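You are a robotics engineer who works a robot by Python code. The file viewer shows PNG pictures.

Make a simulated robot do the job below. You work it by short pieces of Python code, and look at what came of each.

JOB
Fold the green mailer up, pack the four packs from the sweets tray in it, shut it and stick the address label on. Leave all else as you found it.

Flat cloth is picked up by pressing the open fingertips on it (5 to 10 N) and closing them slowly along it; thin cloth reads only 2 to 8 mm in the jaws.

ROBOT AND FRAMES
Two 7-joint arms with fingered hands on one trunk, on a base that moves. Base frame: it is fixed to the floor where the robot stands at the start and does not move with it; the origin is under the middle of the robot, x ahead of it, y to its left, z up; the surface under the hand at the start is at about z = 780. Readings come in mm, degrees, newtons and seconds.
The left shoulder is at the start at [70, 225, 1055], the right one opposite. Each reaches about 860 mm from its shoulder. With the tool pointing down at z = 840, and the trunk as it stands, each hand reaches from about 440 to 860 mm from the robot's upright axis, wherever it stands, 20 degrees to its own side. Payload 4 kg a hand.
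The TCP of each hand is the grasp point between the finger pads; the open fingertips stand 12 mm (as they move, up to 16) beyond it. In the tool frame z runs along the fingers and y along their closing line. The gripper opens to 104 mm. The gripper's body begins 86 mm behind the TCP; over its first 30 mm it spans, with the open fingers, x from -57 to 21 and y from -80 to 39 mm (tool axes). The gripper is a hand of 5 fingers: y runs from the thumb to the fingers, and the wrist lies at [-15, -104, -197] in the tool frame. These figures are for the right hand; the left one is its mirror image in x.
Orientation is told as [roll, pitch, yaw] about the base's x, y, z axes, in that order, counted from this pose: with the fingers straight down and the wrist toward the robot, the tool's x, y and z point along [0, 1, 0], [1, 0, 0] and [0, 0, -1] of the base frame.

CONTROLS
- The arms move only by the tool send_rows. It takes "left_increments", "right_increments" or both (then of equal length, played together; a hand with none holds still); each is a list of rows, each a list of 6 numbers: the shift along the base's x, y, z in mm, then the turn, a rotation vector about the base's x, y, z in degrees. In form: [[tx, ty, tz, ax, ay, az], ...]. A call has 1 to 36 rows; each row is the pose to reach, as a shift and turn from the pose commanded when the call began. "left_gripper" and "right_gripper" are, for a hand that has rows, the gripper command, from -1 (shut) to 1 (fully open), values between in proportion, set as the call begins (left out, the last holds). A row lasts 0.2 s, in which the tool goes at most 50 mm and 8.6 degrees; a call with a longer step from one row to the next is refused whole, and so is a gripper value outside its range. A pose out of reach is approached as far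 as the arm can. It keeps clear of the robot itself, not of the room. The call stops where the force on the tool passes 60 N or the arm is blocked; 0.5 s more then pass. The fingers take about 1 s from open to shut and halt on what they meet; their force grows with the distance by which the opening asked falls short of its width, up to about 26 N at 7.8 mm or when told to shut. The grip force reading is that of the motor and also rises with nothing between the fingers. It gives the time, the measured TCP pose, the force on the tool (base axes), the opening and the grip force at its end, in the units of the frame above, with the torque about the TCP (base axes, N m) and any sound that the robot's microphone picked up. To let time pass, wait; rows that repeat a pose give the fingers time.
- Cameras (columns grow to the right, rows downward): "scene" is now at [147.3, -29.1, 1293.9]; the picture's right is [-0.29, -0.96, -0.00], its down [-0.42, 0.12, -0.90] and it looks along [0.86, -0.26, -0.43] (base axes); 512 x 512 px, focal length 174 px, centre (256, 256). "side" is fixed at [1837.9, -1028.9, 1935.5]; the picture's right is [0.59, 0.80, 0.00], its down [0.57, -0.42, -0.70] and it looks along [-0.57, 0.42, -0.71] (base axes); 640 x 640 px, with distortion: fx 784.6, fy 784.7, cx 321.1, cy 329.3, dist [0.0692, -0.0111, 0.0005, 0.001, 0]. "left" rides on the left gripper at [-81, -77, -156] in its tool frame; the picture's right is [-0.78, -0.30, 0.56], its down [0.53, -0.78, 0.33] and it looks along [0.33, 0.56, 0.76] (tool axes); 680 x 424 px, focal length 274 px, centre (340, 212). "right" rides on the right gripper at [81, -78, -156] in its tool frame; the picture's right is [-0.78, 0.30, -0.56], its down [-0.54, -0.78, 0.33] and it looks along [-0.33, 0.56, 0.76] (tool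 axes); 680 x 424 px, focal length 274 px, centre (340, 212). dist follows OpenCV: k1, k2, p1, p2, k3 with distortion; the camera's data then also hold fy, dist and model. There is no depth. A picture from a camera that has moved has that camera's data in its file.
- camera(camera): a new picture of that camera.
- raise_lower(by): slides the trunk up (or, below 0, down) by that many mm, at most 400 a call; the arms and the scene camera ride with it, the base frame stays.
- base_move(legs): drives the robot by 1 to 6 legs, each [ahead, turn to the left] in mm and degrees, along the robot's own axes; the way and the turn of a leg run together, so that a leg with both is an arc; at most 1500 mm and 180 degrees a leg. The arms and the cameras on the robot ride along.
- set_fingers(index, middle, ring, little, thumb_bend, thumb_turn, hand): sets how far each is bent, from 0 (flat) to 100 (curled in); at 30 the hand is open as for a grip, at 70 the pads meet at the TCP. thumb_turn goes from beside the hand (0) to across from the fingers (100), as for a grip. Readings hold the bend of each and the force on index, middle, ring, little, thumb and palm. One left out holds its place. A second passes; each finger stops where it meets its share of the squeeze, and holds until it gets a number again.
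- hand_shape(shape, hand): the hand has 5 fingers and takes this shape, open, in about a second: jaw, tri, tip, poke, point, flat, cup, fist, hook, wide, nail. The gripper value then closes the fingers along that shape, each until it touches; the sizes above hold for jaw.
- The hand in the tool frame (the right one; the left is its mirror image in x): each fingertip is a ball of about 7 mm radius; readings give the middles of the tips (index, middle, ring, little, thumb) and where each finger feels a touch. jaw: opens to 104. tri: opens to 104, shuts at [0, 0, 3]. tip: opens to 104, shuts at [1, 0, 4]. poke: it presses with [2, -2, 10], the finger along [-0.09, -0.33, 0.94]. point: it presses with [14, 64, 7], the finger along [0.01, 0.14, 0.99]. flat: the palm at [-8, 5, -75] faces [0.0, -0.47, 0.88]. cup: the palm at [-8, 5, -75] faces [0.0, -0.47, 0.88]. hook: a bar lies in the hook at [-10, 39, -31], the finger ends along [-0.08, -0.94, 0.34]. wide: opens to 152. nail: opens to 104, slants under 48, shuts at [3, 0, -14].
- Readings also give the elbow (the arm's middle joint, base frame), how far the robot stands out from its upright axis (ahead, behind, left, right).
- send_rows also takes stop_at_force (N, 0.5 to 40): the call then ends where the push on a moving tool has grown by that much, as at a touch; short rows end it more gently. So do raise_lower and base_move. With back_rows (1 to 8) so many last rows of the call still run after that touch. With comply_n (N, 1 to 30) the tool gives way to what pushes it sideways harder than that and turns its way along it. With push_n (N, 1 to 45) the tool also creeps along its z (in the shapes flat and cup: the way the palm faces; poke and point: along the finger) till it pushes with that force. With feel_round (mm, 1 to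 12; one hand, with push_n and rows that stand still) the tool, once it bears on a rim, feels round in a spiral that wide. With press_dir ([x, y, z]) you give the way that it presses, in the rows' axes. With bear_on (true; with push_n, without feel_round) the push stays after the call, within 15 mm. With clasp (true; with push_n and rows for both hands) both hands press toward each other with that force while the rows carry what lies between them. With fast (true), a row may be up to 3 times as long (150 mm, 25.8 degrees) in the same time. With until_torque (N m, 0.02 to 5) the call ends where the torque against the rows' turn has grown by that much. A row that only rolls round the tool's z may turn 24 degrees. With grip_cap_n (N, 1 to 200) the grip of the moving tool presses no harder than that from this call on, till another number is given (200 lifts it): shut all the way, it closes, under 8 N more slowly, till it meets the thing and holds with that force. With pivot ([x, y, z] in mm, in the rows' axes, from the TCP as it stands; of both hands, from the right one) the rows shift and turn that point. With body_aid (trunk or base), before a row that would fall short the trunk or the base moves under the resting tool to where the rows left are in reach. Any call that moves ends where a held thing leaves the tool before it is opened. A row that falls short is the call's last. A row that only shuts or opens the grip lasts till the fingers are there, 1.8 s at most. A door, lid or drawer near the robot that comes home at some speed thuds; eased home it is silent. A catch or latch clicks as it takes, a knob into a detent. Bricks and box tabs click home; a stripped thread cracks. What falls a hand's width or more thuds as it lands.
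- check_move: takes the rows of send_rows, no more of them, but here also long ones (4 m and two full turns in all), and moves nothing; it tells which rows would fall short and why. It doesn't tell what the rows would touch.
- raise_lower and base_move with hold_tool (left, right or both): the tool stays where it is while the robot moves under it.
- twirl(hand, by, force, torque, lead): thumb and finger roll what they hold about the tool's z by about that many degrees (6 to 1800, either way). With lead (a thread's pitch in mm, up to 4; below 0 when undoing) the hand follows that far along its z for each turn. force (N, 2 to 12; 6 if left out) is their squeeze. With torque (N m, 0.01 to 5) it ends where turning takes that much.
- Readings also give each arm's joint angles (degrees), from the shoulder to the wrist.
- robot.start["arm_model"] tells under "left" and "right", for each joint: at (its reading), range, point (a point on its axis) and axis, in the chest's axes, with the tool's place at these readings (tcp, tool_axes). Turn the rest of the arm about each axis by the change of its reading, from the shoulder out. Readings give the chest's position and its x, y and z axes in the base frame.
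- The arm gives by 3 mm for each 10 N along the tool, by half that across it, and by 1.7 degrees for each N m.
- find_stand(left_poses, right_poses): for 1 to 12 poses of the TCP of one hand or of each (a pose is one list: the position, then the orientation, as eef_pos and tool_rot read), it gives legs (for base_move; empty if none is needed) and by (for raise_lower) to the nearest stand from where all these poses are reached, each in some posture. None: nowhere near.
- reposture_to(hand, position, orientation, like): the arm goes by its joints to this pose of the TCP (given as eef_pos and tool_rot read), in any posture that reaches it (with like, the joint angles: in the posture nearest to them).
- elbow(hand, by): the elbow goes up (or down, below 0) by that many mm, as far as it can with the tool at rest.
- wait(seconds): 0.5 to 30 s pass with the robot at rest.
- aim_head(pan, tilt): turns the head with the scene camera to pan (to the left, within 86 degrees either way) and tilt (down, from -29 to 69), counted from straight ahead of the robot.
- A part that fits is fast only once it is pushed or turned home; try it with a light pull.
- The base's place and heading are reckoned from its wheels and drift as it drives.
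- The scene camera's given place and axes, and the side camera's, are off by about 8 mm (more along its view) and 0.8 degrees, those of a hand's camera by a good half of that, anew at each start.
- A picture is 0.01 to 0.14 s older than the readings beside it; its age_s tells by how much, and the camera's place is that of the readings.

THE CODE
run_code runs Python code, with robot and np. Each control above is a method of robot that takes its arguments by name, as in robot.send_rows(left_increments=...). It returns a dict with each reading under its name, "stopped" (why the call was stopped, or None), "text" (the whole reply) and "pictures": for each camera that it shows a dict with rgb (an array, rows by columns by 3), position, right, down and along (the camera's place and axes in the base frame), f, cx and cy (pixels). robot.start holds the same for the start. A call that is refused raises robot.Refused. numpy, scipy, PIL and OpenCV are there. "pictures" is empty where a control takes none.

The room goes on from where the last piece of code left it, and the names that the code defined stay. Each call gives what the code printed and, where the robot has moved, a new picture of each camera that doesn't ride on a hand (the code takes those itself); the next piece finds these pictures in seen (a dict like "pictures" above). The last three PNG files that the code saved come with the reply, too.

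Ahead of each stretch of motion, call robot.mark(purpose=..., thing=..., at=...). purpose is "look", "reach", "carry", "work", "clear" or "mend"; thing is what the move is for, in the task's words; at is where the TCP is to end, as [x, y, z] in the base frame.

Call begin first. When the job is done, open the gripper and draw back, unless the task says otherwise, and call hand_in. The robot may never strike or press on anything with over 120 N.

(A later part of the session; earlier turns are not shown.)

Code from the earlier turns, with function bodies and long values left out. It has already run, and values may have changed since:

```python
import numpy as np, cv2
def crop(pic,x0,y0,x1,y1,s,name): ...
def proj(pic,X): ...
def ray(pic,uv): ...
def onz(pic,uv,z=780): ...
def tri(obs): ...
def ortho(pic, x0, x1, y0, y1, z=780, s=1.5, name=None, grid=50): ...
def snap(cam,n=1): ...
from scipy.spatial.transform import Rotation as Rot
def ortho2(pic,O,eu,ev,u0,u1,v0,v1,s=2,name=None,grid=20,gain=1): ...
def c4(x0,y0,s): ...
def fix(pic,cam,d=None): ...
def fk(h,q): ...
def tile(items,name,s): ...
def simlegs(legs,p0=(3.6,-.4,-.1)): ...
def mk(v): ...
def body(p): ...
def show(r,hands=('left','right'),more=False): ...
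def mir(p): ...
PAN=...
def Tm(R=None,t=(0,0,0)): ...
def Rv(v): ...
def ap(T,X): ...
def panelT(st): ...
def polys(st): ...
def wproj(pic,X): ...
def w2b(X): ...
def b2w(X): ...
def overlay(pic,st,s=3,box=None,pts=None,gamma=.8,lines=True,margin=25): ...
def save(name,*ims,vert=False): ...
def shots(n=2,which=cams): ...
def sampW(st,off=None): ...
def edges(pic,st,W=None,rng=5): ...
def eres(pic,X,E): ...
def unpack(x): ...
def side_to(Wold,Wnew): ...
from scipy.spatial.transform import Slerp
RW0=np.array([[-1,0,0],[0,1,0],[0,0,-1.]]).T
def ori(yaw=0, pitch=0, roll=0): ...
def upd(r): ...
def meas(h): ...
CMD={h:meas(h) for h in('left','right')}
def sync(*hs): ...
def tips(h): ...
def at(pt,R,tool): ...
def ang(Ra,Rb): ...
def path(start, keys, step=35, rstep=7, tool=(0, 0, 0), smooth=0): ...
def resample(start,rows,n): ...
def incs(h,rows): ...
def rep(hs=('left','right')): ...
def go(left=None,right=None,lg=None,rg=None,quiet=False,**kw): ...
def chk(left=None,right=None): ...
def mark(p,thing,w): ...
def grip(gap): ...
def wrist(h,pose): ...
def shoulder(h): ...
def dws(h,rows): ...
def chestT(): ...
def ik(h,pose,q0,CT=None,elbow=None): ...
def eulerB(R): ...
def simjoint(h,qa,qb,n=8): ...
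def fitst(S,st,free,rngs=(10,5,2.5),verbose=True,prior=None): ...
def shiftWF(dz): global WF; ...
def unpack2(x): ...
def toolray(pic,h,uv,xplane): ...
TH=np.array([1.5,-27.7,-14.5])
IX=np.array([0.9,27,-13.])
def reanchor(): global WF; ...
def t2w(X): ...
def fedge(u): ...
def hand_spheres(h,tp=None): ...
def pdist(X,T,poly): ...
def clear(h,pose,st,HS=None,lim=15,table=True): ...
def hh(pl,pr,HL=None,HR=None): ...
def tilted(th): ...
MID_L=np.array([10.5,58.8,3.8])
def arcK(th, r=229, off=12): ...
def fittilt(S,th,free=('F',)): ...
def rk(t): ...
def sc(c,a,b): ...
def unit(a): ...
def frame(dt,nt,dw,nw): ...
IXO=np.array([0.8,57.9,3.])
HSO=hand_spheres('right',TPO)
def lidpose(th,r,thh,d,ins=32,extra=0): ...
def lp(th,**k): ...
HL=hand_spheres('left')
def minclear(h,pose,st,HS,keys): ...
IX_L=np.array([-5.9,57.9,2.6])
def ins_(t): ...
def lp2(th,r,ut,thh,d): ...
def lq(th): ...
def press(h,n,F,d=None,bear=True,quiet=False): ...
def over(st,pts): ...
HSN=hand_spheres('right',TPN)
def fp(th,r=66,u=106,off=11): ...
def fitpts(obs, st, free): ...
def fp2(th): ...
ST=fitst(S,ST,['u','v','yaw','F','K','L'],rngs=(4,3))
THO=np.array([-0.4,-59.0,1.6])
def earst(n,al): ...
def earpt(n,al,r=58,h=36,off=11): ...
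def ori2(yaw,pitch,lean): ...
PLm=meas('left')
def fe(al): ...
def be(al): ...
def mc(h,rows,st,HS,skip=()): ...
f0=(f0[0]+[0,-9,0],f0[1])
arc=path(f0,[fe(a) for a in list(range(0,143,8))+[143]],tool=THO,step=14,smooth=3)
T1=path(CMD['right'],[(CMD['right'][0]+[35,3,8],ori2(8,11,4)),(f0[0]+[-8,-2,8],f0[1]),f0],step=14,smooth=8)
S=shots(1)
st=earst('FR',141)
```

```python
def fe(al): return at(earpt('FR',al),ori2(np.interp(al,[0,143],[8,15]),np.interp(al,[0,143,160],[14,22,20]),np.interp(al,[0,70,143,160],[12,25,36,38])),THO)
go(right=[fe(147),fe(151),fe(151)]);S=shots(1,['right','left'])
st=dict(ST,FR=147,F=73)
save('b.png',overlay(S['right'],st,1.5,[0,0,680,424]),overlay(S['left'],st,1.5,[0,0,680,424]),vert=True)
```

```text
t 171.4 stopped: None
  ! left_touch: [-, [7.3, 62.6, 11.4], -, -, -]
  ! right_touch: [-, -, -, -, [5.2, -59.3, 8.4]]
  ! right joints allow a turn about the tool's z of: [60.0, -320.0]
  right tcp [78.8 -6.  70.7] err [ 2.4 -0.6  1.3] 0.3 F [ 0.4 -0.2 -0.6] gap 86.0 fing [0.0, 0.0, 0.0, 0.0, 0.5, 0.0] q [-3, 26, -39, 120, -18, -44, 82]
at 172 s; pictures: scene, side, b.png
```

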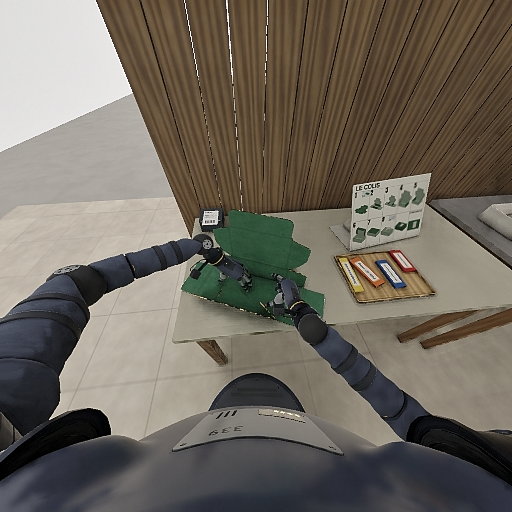

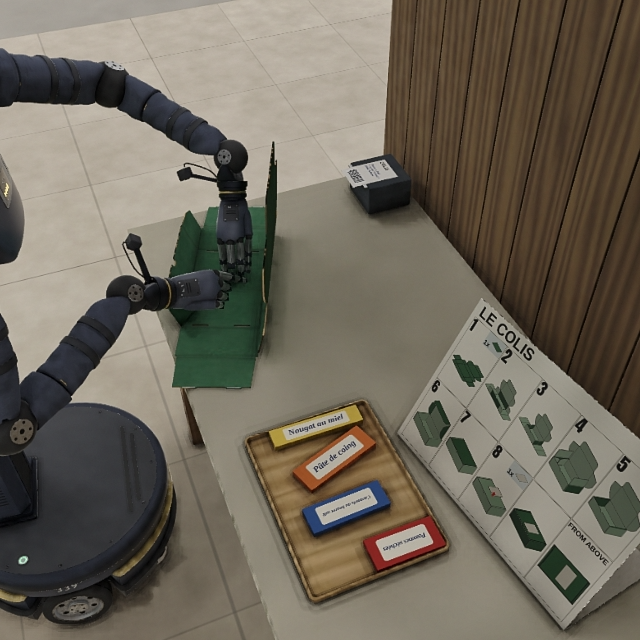

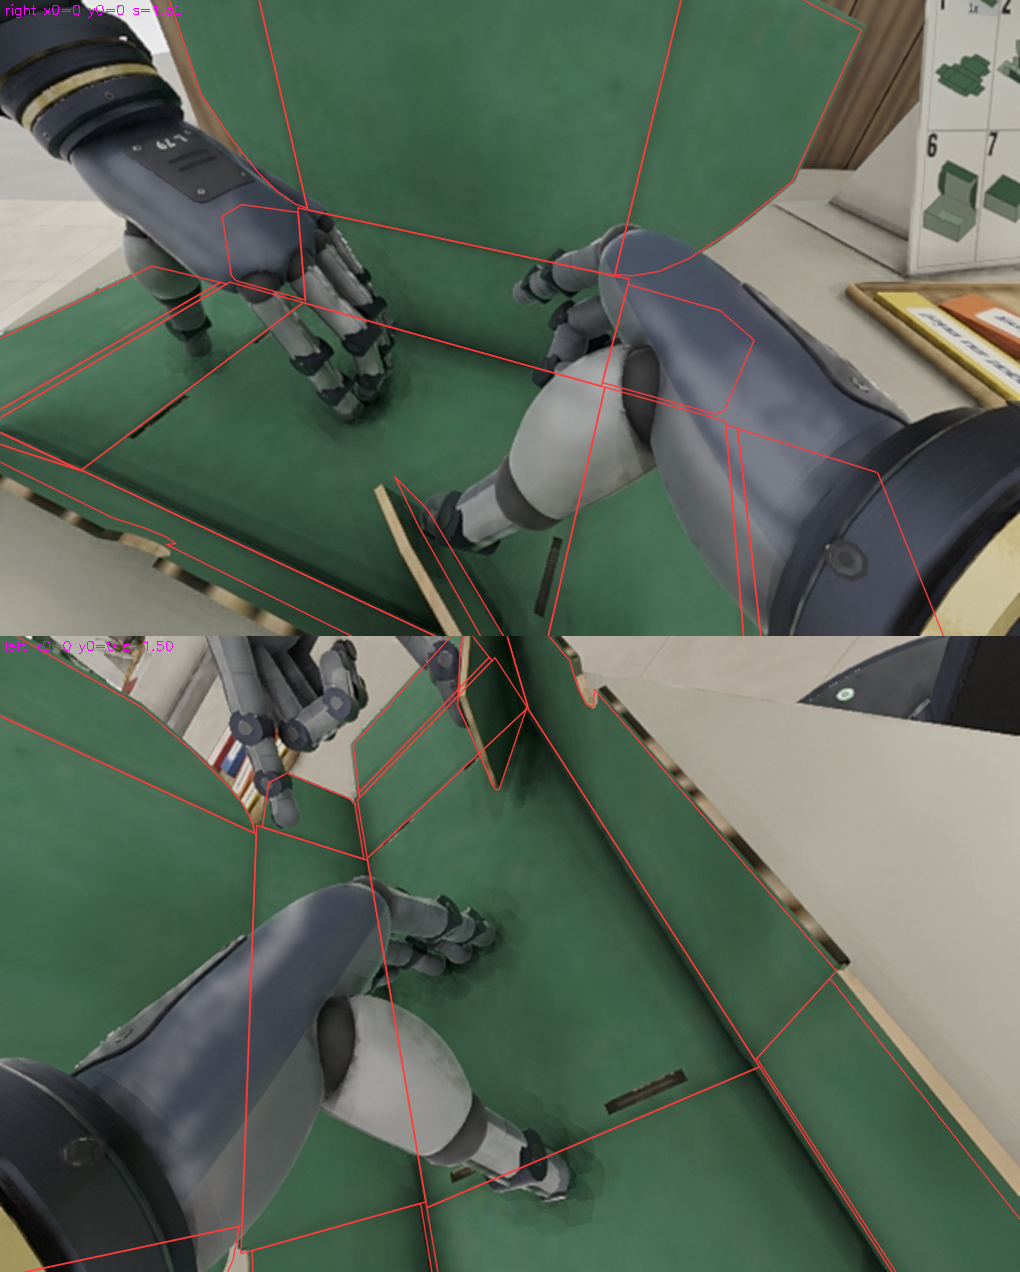

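```python
def px(c,x,y,s=1.5): return (S[c],(x/s,y/s))
obs=[(*px('right',379,488),'FR',(200,-140)),(*px('right',405,553),'FR',(177,-153)),(*px('right',168,551),'F',(11,-160)),(*px('left',497,789-636),'FR',(200,-88)),(*px('left',463,705-636),'FR',(200,-140)),(*px('left',602,690-636),'F',(-11,-160)),(*px('left',845,963-636),'F',(-123,-160))]
fitpts(obs,dict(ST,FR=145,F=70),['F','FR'])
fitpts(obs[:3],dict(ST,FR=145,F=70),['F','FR']);fitpts(obs[3:],dict(ST,FR=145,F=70),['F','FR'])
```

```text
{'F': 72.5, 'FR': 152.7} res [ -0.2   0.9   0.7 -11.2  -5.1   0.9   5.3  -0.    4.5  -2.2  -1.   -2.9
   2.1   1.9]
{'F': 72.5, 'FR': 154.0} res [-2.9  3.2 -1.5 -9.3 -4.9  0.7]
{'F': 72.7, 'FR': 149.7} res [ 0.9  0.6 -0.9 -0.9 -1.5 -2.6  1.   2.3]
at 172 s; pictures: none, as the robot has not moved
```

```python
def earst(n,al): 
    st=dict(ST);st[n]=al;st[n[0]]=ST[n[0]]+5.5*np.cos(np.radians(al))*min(1,max(al,0)/10);return st
def fe(al): return at(earpt('FR',al),ori2(np.interp(al,[0,143],[8,15]),np.interp(al,[0,143,162],[14,22,14]),np.interp(al,[0,70,143,162],[12,25,36,38])),THO)
print(clear('right',fe(162),earst('FR',162),HSO,lim=10),earpt('FR',162),tips('right')[4])
go(right=[fe(155),fe(159),fe(163),fe(163)]);S=shots(1,['right','left']);Sx=S
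rows=path(CMD['right'],[fe(a) for a in range(150,65,-10)],tool=THO,step=20,smooth=3)
go(right=rows);S=shots(1);st=dict(ST,FR=87)
save('a.png',overlay(Sx['right'],dict(ST,FR=161,F=72),1.2,[0,0,680,424]),overlay(Sx['left'],dict(ST,FR=161,F=72),1.2,[0,0,680,424]),vert=True)
save('b.png',overlay(S['right'],st,1.5,[0,0,680,424]),overlay(S['left'],st,1.5,[0,0,680,424]),vert=True)
```

```text
{('thumb_tip', 'FR'): 0, ('thumb', 'FR'): 3} [ 71.23790899 -66.76418095  46.23835973] [ 78.85646063 -57.65885662  54.11184583]
t 175.2 stopped: None
  ! left_touch: [-, [7.4, 62.5, 11.3], -, -, -]
  ! right_touch: [-, -, -, -, [4.7, -61.3, 9.2]]
  ! right joints allow a turn about the tool's z of: [80.0, -320.0]
  right tcp [ 65.6 -10.3  60.6] err [0.5 0.  1.9] 0.2 F [0.9 0.1 0.8] gap 87.4 fing [0.0, 0.0, 0.0, 0.1, 0.5, 0.1] q [2, 29, -42, 118, -7, -45, 79]
t 177.7 stopped: None
  ! left_touch: [-, [7.8, 62.2, 10.8], -, -, -]
  ! right joints allow a turn about the tool's z of: [90.0, -330.0]
  right tcp [150.7  16.8  66.8] err [0.7 0.4 0.2] 0.1 F [-0.9 -0.  -0.5] gap 92.9 fing [0.0, 0.0, 0.0, 0.1, 0.0, 0.0] q [-1, 37, -38, 125, -12, -54, 78]
at 179 s; pictures: scene, side, a.png, b.png
```

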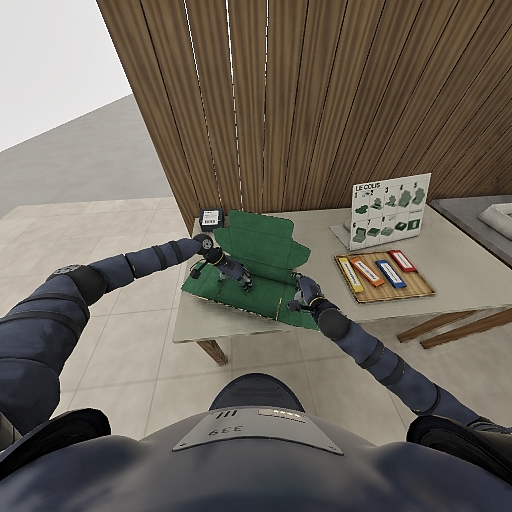

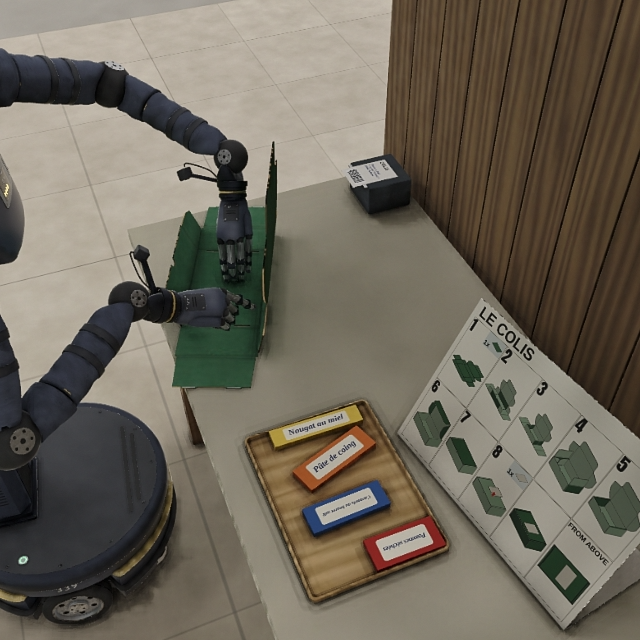

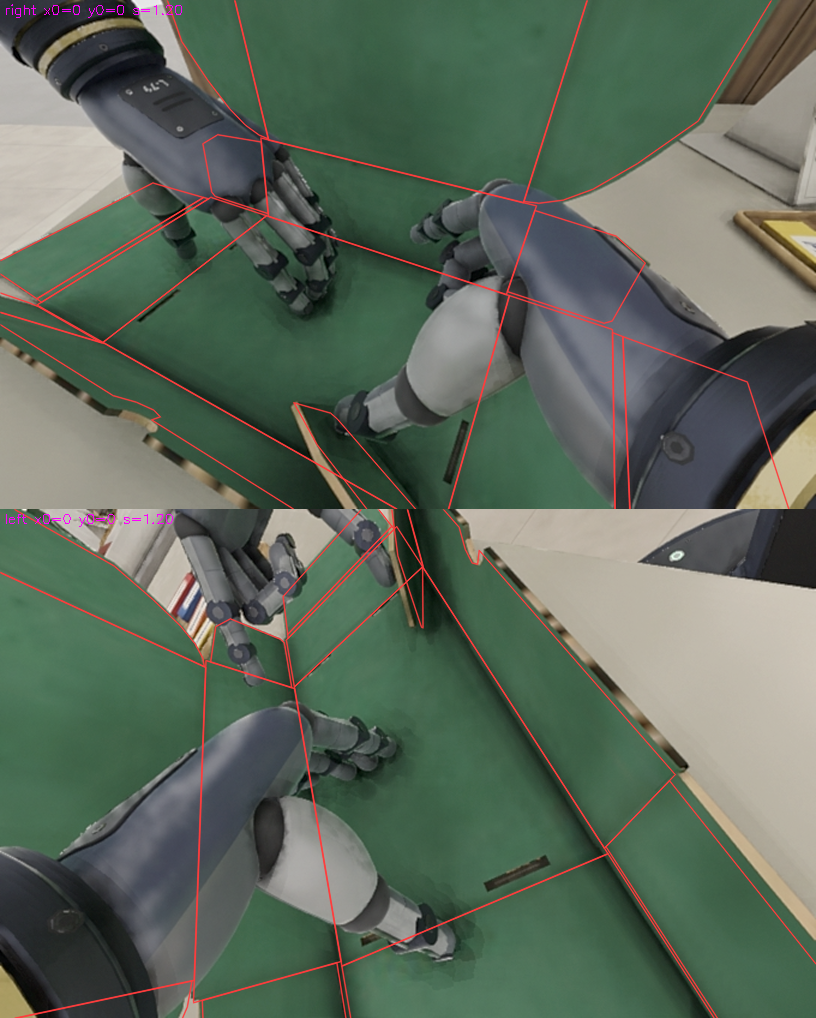

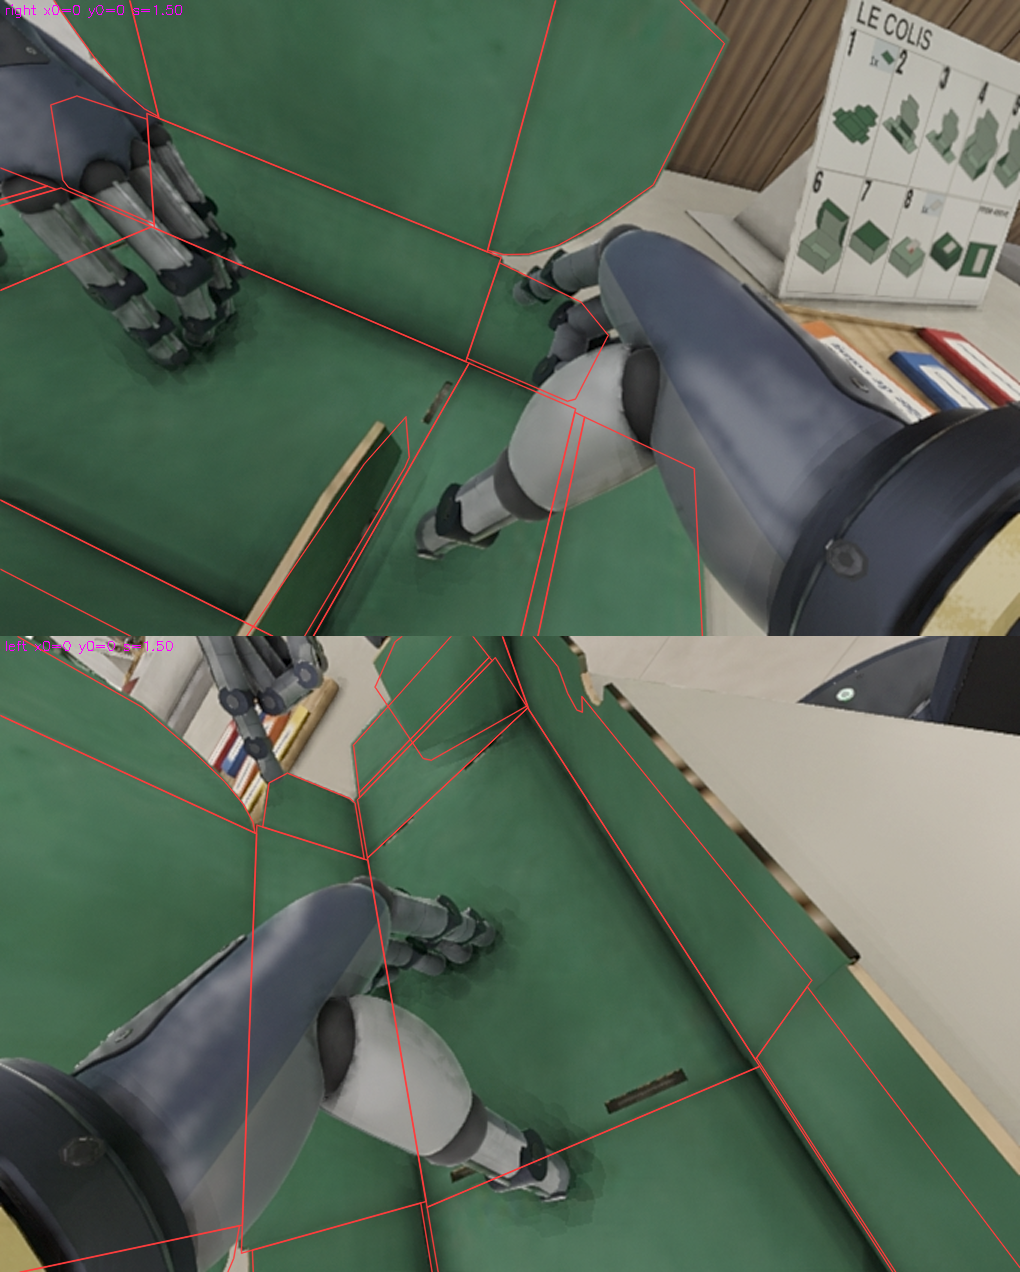

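```python
obs=[(*px('right',381,424),'FR',(200,-140)),(*px('right',324,502),'FR',(177,-153)),(*px('right',401,453),'FR',(200,-88)),(*px('left',609,685-636),'F',(-11,-160)),(*px('left',856,960-636),'F',(-123,-160))]
ST=fitpts(obs,dict(ST,FR=95,F=70),['F','FR'])
st=fitst(S,ST,['F','K','L'],rngs=(4,3))
save('a.png',overlay(S['scene'],ST,800),overlay(S['side'],ST,800))
```

```text
{'F': 69.6, 'FR': 91.3} res [  1.1  -2.3   8.3 -13.   -1.6  -1.9   2.   -3.3   8.7  -2.3]
{'side': 105, 'scene': 70, 'left': 30, 'right': 14} med 0.43 {'F': (69.8, 0.4), 'K': (75.7, 0.2), 'L': (11.7, 0.4)}
at 179 s; pictures: a.png
```

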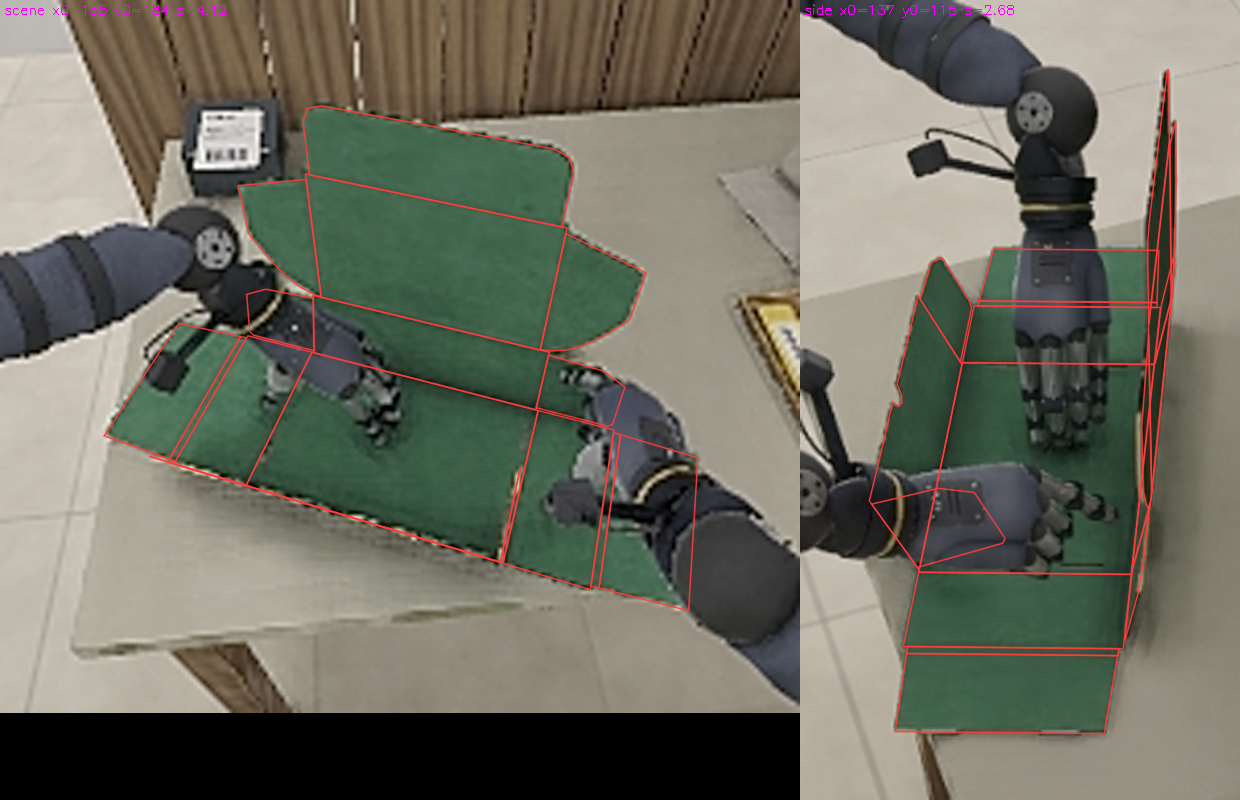

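```python
def mcl(h,pose,st,HS,ignore=()):
    N,C,r=HS;X=pose[0]+C@pose[1].T;T=panelT(st);best=(99,)
    for k in PAN:
        d=pdist(X,T[k],PAN[k][3])-r
        for n,kk in ignore:
            if kk==k or kk=='*':d=np.where(N==n,99,d)
        i=d.argmin();best=min(best,(round(float(d[i]),1),str(N[i]),k))
    return best
for al in(-8,60,110,135,160):
    st=earst('KR',al);res=[]
    for yaw in(-30,-20,-10,0,10):
        for pit in(-10,-20,-30,-40):
            for lean in(35,45,55,65):
                pose=at(earpt('KR',al,59,40,10.5),ori2(yaw,pit,lean),IXO);res.append((mcl('right',pose,st,HSO,[('index_tip','KR')]),yaw,pit,lean))
    res.sort(reverse=True);print(al,res[:6])
```

```text
-8 [((8.2, 'index', 'KR'), 10, -40, 65), ((7.5, 'index', 'KR'), 10, -40, 55), ((6.9, 'index', 'KR'), 10, -40, 45), ((6.3, 'index', 'KR'), 10, -40, 35), ((5.4, 'index', 'KR'), 0, -40, 65), ((5.0, 'index', 'KR'), 0, -40, 55)]
60 [((17.9, 'index', 'KR'), 0, -40, 65), ((17.9, 'index', 'KR'), -10, -40, 65), ((17.5, 'index', 'KR'), 10, -30, 65), ((17.4, 'index', 'KR'), 0, -30, 65), ((17.3, 'index', 'KR'), 10, -40, 65), ((17.3, 'index', 'KR'), -20, -40, 65)]
110 [((17.0, 'index', 'KR'), 10, -10, 65), ((16.8, 'index', 'KR'), 0, -20, 65), ((16.3, 'thumb_tip', 'FR'), -10, -30, 65), ((15.6, 'thumb_tip', 'FR'), -20, -40, 65), ((15.3, 'index', 'KR'), 10, -10, 55), ((14.8, 'thumb_tip', 'FR'), -20, -40, 55)]
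135 [((11.6, 'index', 'KR'), -20, -30, 45), ((11.5, 'thumb', 'FR'), -30, -40, 55), ((11.4, 'index', 'KR'), -30, -40, 45), ((10.1, 'index', 'KR'), -10, -20, 35), ((9.7, 'index', 'KR'), 10, -20, 65), ((9.4, 'index', 'KR'), -20, -30, 35)]
160 [((13.0, 'little_tip', 'FR'), -30, -10, 35), ((10.9, 'little', 'FR'), -20, -10, 35), ((10.8, 'index', 'KR'), -30, -20, 35), ((10.7, 'index', 'KR'), -10, -10, 35), ((10.5, 'index', 'KR'), -20, -20, 45), ((10.2, 'thumb', 'FR'), -10, -10, 45)]
at 179 s; pictures: none, as the robot has not moved
```

```python
def be(al,r=59,h=40):
    t=[-12,60,110,135,162];return at(earpt('KR',al,r,h,10.5),ori2(np.interp(al,t,[0,-5,-15,-20,-22]),np.interp(al,t,[-35,-35,-35,-30,-20]),np.interp(al,t,[55,55,52,45,42])),IXO)
b0=be(-12);t0=tips('right')[0];print(t0)
T2=path(CMD['right'],[at((205,60,62),ori2(6,-5,38),IXO),at((226,95,50),ori2(2,-25,50),IXO),at((218,120,42),b0[1],IXO),b0],tool=IXO,smooth=10,rstep=8,step=25)
print([mcl('right',q,ST,HSO)[0] for q in T2],mc('right',T2,ST,HSO))
als=list(range(-4,162,8))+[162]
print([mcl('right',be(a),earst('KR',a),HSO,[('index_tip','KR')])[0] for a in als])
arc=path(b0,[be(a) for a in als],tool=IXO,step=15,smooth=3)
c=chk(right=T2+arc)
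if 'every row' in c['text'] and min(mcl('right',q,ST,HSO)[0] for q in T2)>3:
    mark('work','back right ear of the green mailer',arc[-1][0])
    go(right=T2+arc);print(tips('right')[0].round(1))
    S=shots(1);st=earst('KR',160)
    save('a.png',overlay(S['scene'],st,800),overlay(S['side'],st,800));save('b.png',overlay(S['right'],st,1.5,[0,0,680,424]),overlay(S['left'],st,1.5,[0,0,680,424]),vert=True)
```

```text
[145.6792921   72.63287301  81.2044673 ]
[23.7, 26.0, 27.9, 21.2, 14.7, 15.8, 18.3, 15.2, 12.5] [15, 15, 15, 15, 15, 15, 15, 15, 13]
[4.1, 6.6, 9.3, 10.9, 12.3, 13.5, 14.4, 15.2, 15.6, 15.8, 15.8, 15.7, 15.4, 15.0, 14.4, 6.2, 6.9, 11.9, 11.4, 11.0, 10.5, 10.2]
check: every row is in reach
right fingertips at the last pose, as now bent (base frame): [[786.0, -461.0, 831.0], [776.0, -526.0, 875.0], [785.0, -541.0, 870.0], [792.0, -552.0, 867.0], [704.0, -540.0, 861.0]]
t 187.1 stopped: None
  ! left_touch: [-, [6.8, 62.5, 11.4], -, -, -]
  ! right_touch: [[3.2, 54.8, 11.2], -, -, -, -]
  ! right joints allow a turn about the tool's z of: [110.0, -350.0]
  right tcp [64.5 14.3 65.3] err [-0.3  0.9 -1.1] 0.4 F [ 0.9 -0.3 -0.2] gap 91.2 fing [0.6, 0.0, 0.1, 0.0, 0.0, 0.0] q [18, 32, -49, 116, 13, -62, 104]
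[68.6 60.9 50.8]
at 188 s; pictures: scene, side, a.png, b.png
```

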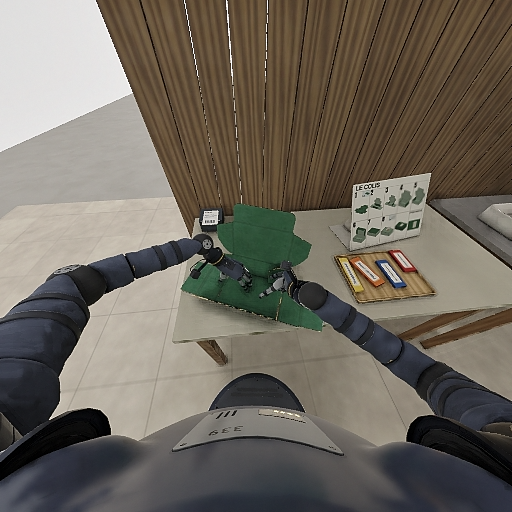

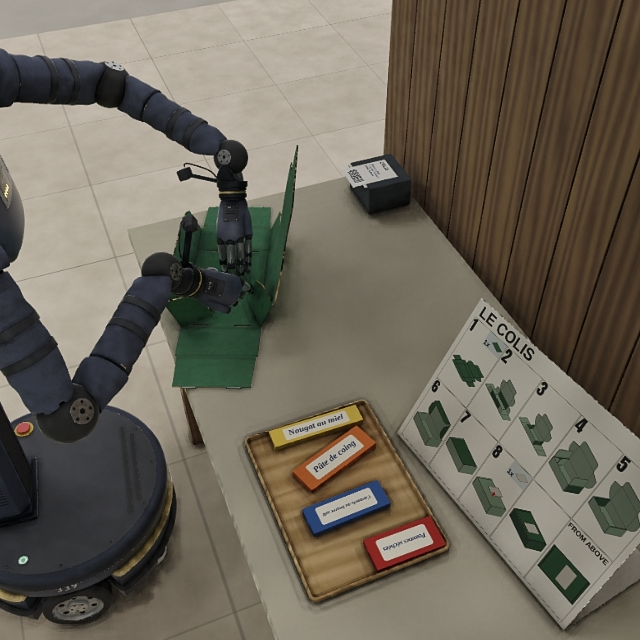

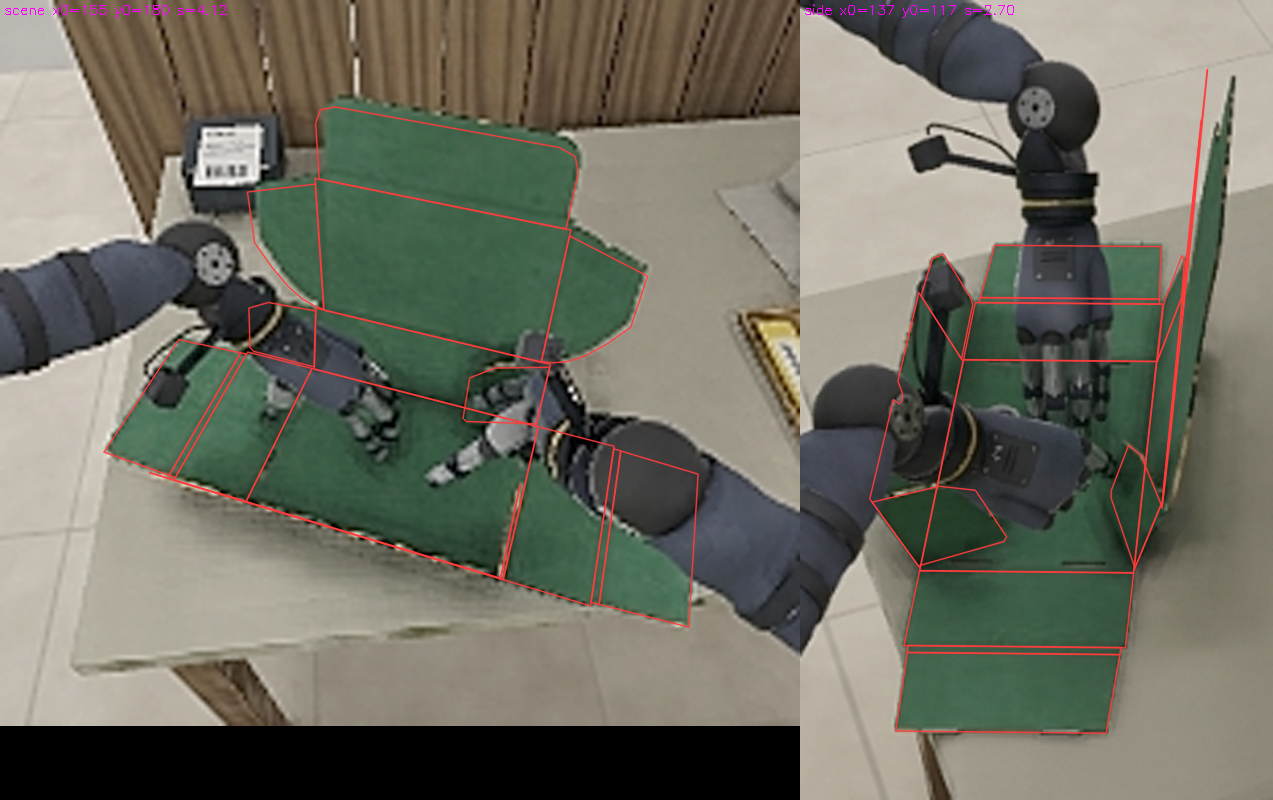

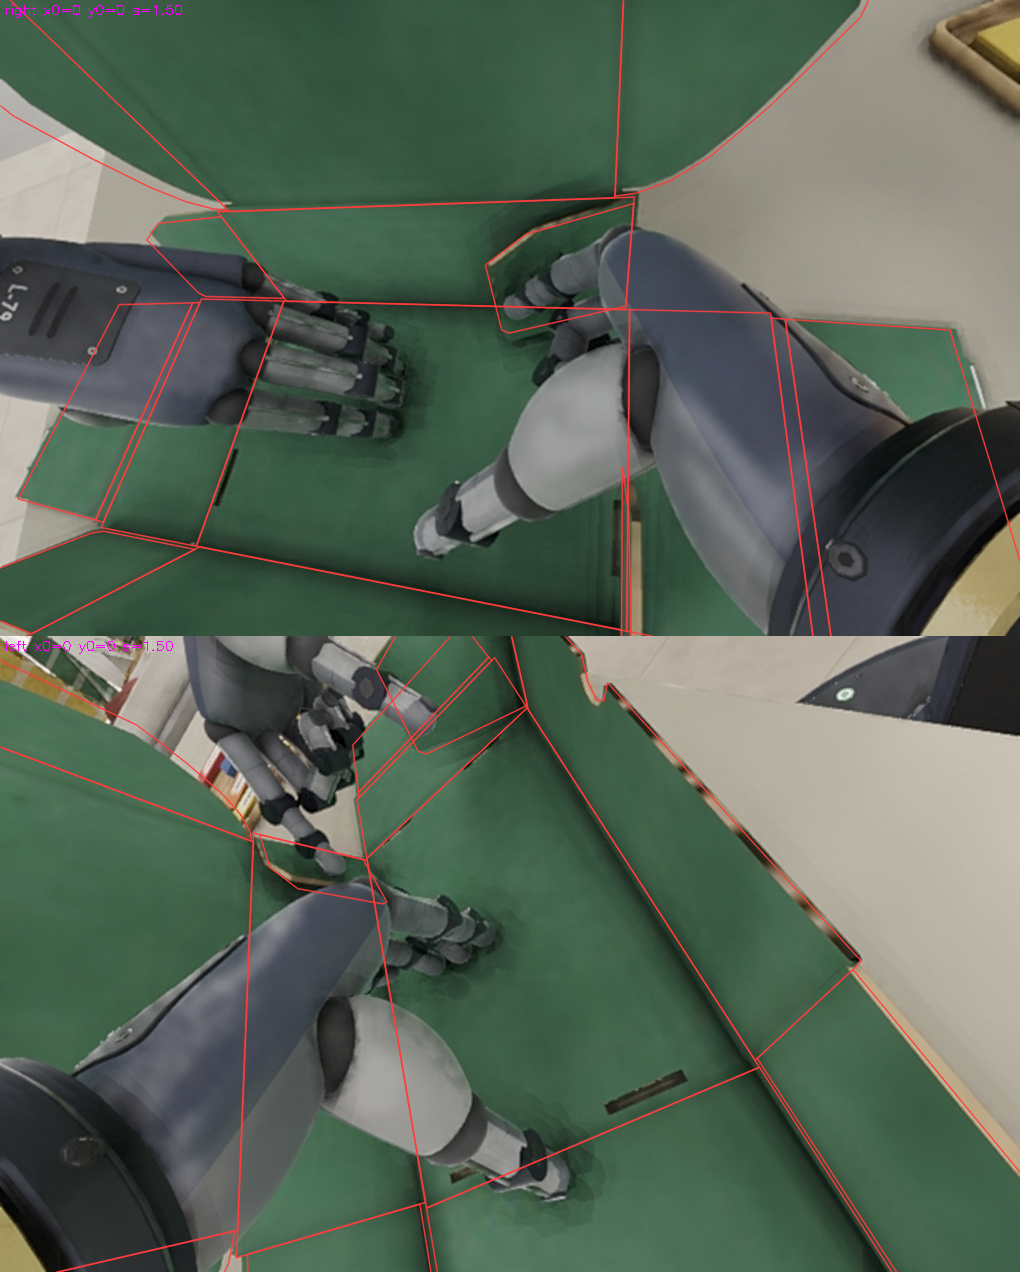

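```python
ST.update(K=68.)
rows=path(CMD['right'],[be(a) for a in range(152,60,-10)],tool=IXO,step=22,smooth=3)
mark('clear','back right ear of the green mailer',rows[-1][0])
go(right=rows);S=shots(1);ST=fitst(S,dict(ST,KR=85),['K','L','F'],rngs=(8,4,3))
save('a.png',overlay(S['scene'],ST,800),overlay(S['side'],ST,800));save('b.png',overlay(S['right'],ST,1.5,[0,0,680,424]),overlay(S['left'],ST,1.5,[0,0,680,424]),vert=True)
```

```text
t 191.3 stopped: None
  ! left_touch: [-, [7.0, 61.7, 12.6], -, -, -]
  ! right joints allow a turn about the tool's z of: [170.0, -160.0]
  right tcp [185.2   3.3  76.1] err [ 0.1  0.8 -0.2] 0.3 F [ 0.6 -0.   0.5] gap 95.2 fing [0.1, 0.0, 0.0, 0.0, 0.0, 0.1] q [23, 60, -52, 104, 103, -32, 29]
{'side': 98, 'scene': 77, 'left': 19, 'right': 54} med 0.47 {'K': (66.2, 0.5), 'L': (12.0, 0.7), 'F': (68.6, 0.3)}
at 193 s; pictures: scene, side, a.png, b.png
```

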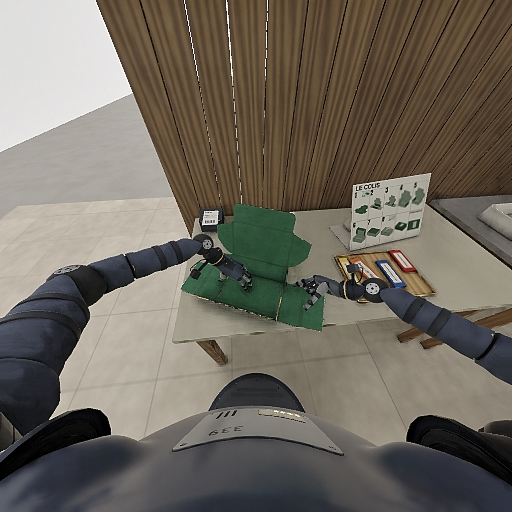

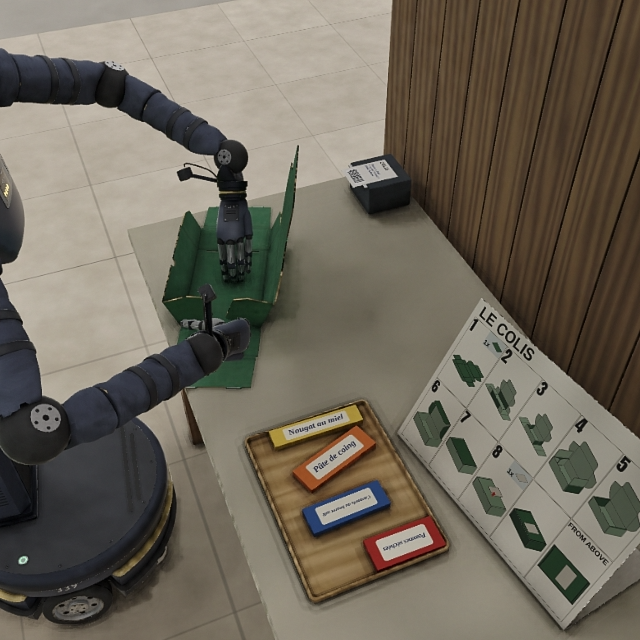

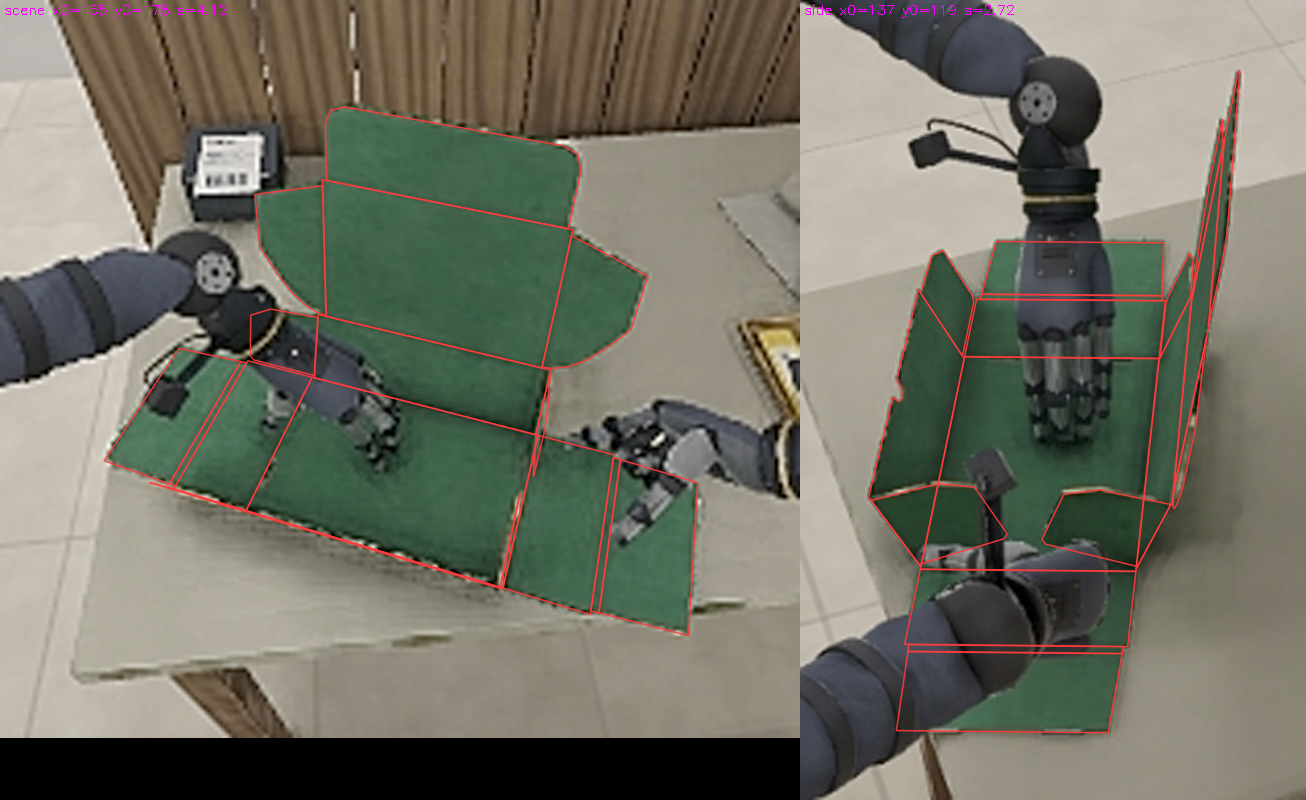

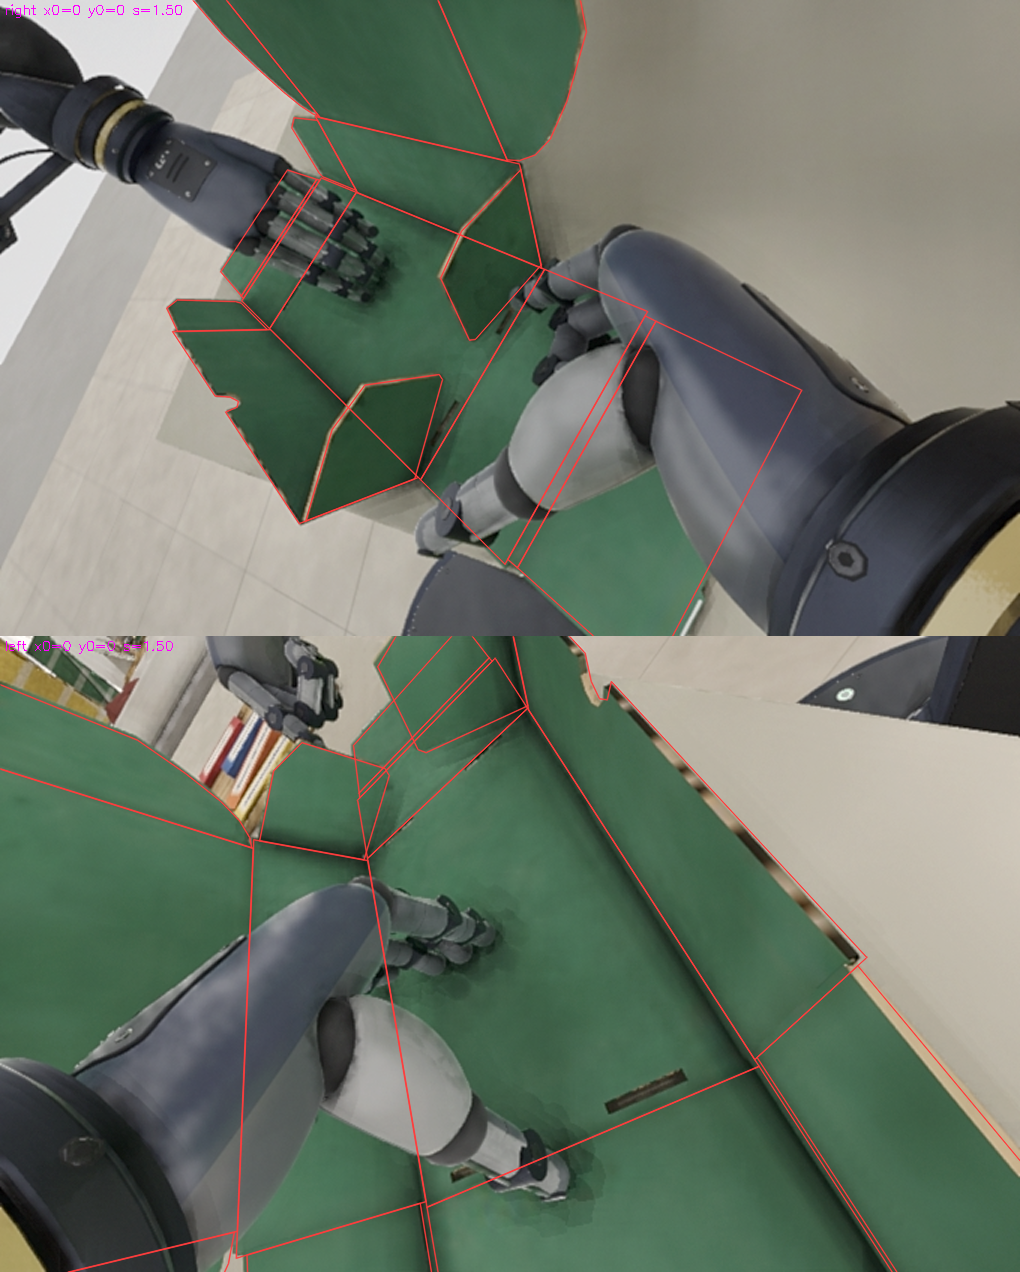

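```python
ST.update(F=69.)
print([(u,round(fedge(u),1)) for u in(265,277,285)],over(ST,[(285,-75)]))
def sst(t1,c2=None,c3=None,S_='R'):
    st=dict(ST);b=min(5,t1*.4);st['O'+S_]=t1;st['S'+S_]=b if c2 is None else c2;st['I'+S_]=b if c3 is None else c3;return st
def sp(t1):
    st=sst(t1);pt=ap(panelT(st)['IR'],[np.interp(t1,[0,8,30,90],[277,276,273,272]),np.interp(t1,[0,5,15],[-68,-68,-58]),-11.5])
    return at(pt,ori(np.interp(t1,[0,90],[35,62]),np.interp(t1,[0,15,90],[32,29,4])),TH)
for t in(0,3,8,15,30,50,70,88):
    pose=sp(t);print(t,(pose[0]+pose[1]@TH).round(),dws('right',[pose]),clear('right',pose,sst(t),HSN,lim=10),hh(PLm,pose,HL,HSN))
Rs=sp(0)[1];pre=at((294,-93,-14),Rs,TH);und=at((277,-68,-14),Rs,TH)
p,R=CMD['right'];Rm=Slerp([0,1],Rot.from_matrix([R,Rs]))(.6).as_matrix()
T3=path(CMD['right'],[(np.array([250,-55,75.]),Rm),at((296,-96,35),Rs,TH),pre],smooth=18,rstep=8)
print(len(T3),mc('right',T3,ST,HSN),mc('right',T3,ST,HSO),dws('right',T3))
arc=path(pre,[und]+[sp(t) for t in(1,3,6,10,15,22,30,40,50,60,70,80,88)],tool=TH,step=18,smooth=3)
c=chk(right=T3+arc)
```

```text
[(265, np.float64(-61.5)), (277, np.float64(-56.4)), (285, np.float64(-52.9))] [((285, -75), 20, -512)]
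0 [277. -68.  -8.] [366] {('thumb_tip', 'IR'): 1, ('thumb_tip', 'table'): 4, ('index_tip', 'IR'): 9} (237, 'ring', 'index')
3 [277. -68.   2.] [356] {('thumb_tip', 'IR'): 1, ('thumb_tip', 'table'): 5} (237, 'ring', 'index')
8 [276. -65.  20.] [340] {('thumb_tip', 'IR'): 1} (235, 'ring', 'index')
15 [271. -58.  43.] [323] {('thumb_tip', 'IR'): 1, ('thumb', 'IR'): 8, ('ring', 'IR'): 9, ('middle', 'IR'): 9} (229, 'ring', 'index')
30 [254. -58.  77.] [292] {('thumb_tip', 'IR'): 1, ('ring', 'IR'): 6, ('middle', 'IR'): 7, ('ring_tip', 'IR'): 7, ('middle_tip', 'IR'): 8} (212, 'ring', 'index')
50 [221. -58. 117.] [269] {('thumb_tip', 'IR'): 1, ('ring', 'IR'): 4, ('middle', 'IR'): 5, ('ring_tip', 'IR'): 5, ('middle_tip', 'IR'): 6} (184, 'ring', 'index')
70 [176. -58. 142.] [275] {('thumb_tip', 'IR'): 1, ('ring', 'IR'): 2, ('middle', 'IR'): 3, ('middle_tip', 'IR'): 4, ('ring_tip', 'IR'): 4, ('little', 'IR'): 10} (145, 'palm', 'index')
88 [131. -58. 150.] [304] {('thumb_tip', 'IR'): 1, ('ring', 'IR'): 2, ('middle', 'IR'): 3, ('middle_tip', 'IR'): 4, ('ring_tip', 'IR'): 4, ('little', 'IR'): 9} (101, 'palm', 'index')
11 [15, 15, 15, 15, 15, 15, 15, 15, 15, 15, 3] [15, 15, 15, 15, 15, 15, 15, 15, 15, 15, 6] [399 375 351 330 311 298 295 299 307 332 364]
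check: every row is in reach
right fingertips at the last pose, as now bent (base frame): [[723.0, -519.0, 919.0], [756.0, -573.0, 965.0], [772.0, -570.0, 973.0], [784.0, -567.0, 979.0], [769.0, -625.0, 912.0]]
at 195 s; pictures: scene, side
```

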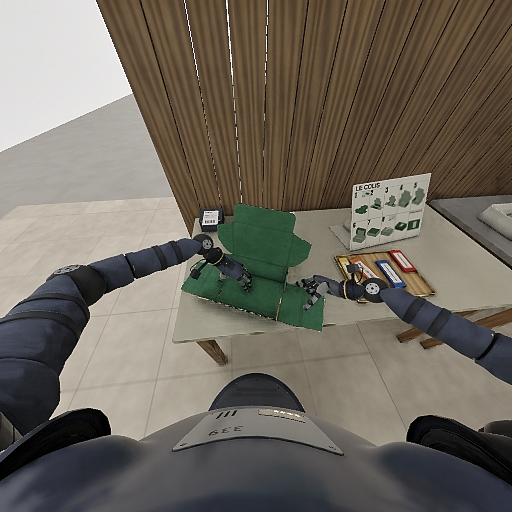

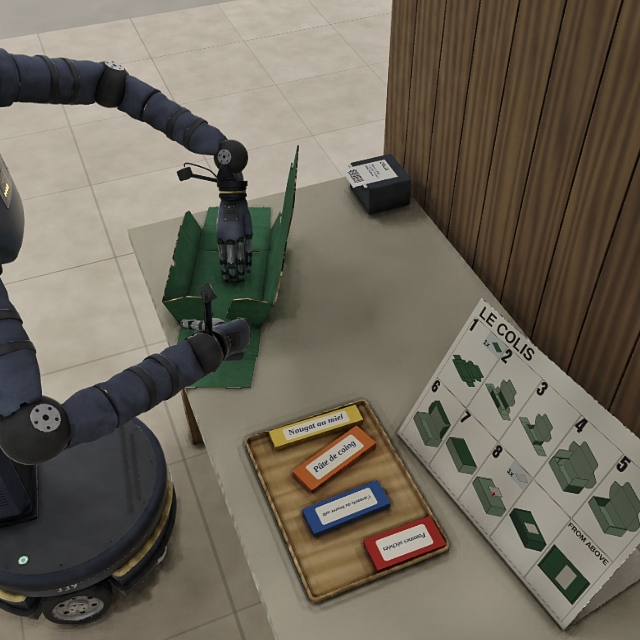

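```python
print(PAN)
print(TH,IX,THO,IXO,MID_L,IX_L)
S=shots(2)
save('a.png',overlay(S['scene'],ST,800),overlay(S['side'],ST,800))
save('b.png',overlay(S['left'],ST,1.3,[0,0,680,424]),overlay(S['right'],ST,1.3,[0,0,680,424]))
```

```text
{'B': (None, None, None, [(-125.5, -82), (125.5, -82), (125.5, 82), (-125.5, 82)]), 'F': ('B', (0, -82), (-1, 0), [(-123, -82), (123, -82), (123, -160), (11, -160), (7, -152), (0, -149), (-7, -152), (-11, -160), (-123, -160)]), 'K': ('B', (0, 82), (1, 0), [(-123, 82), (123, 82), (123, 160), (-123, 160)]), 'FR': ('F', (123, 0), (0, -1), [(123, -85), (196, -85), (200, -89), (200, -140), (177, -153), (123, -156.5)]), 'FL': ('F', (-123, 0), (0, 1), [(-123, -85), (-196, -85), (-200, -89), (-200, -140), (-177, -153), (-123, -156.5)]), 'KR': ('K', (123, 0), (0, -1), [(123, 85), (196, 85), (200, 89), (200, 140), (177, 153), (123, 156.5)]), 'KL': ('K', (-123, 0), (0, 1), [(-123, 85), (-196, 85), (-200, 89), (-200, 140), (-177, 153), (-123, 156.5)]), 'L': ('K', (0, 160), (1, 0), [(-114, 160), (114, 160), (114, 318), (-114, 318)]), 'DR': ('L', (114, 0), (0, -1), [(114, 161), (124, 162.5), (138, 169), (152, 181), (168, 202), (184, 229), (184, 288), (114, 312)]), 'DL': ('L', (-114, 0), (0, 1), [(-114, 161), (-124, 162.5), (-138, 169), (-152, 181), (-168, 202), (-184, 229), (-184, 288), (-114, 312)]), 'T': ('L', (0, 318), (1, 0), [(-110, 318), (110, 318), (110, 372), (105, 385), (92, 390), (-92, 390), (-105, 385), (-110, 372)]), 'OR': ('B', (125.5, 0), (0, -1), [(125.5, -82), (203, -82), (203, 82), (125.5, 82)]), 'OL': ('B', (-125.5, 0), (0, 1), [(-125.5, -82), (-203, -82), (-203, 82), (-125.5, 82)]), 'SR': ('OR', (203, 0), (0, -1), [(203, -79), (210, -78.5), (210, 78.5), (203, 79)]), 'SL': ('OL', (-203, 0), (0, 1), [(-203, -79), (-210, -78.5), (-210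, 78.5), (-203, 79)]), 'IR': ('SR', (210, 0), (0, -1), [(210, -78.5), (285.5, -75), (285.5, 75), (210, 78.5)]), 'IL': ('SL', (-210, 0), (0, 1), [(-210, -78.5), (-285.5, -75), (-285.5, 75), (-210, 78.5)])}
[  1.5 -27.7 -14.5] [  0.9  27.  -13. ] [ -0.4 -59.    1.6] [ 0.8 57.9  3. ] [10.5 58.8  3.8] [-5.9 57.9  2.6]
at 199 s; pictures: a.png, b.png
```

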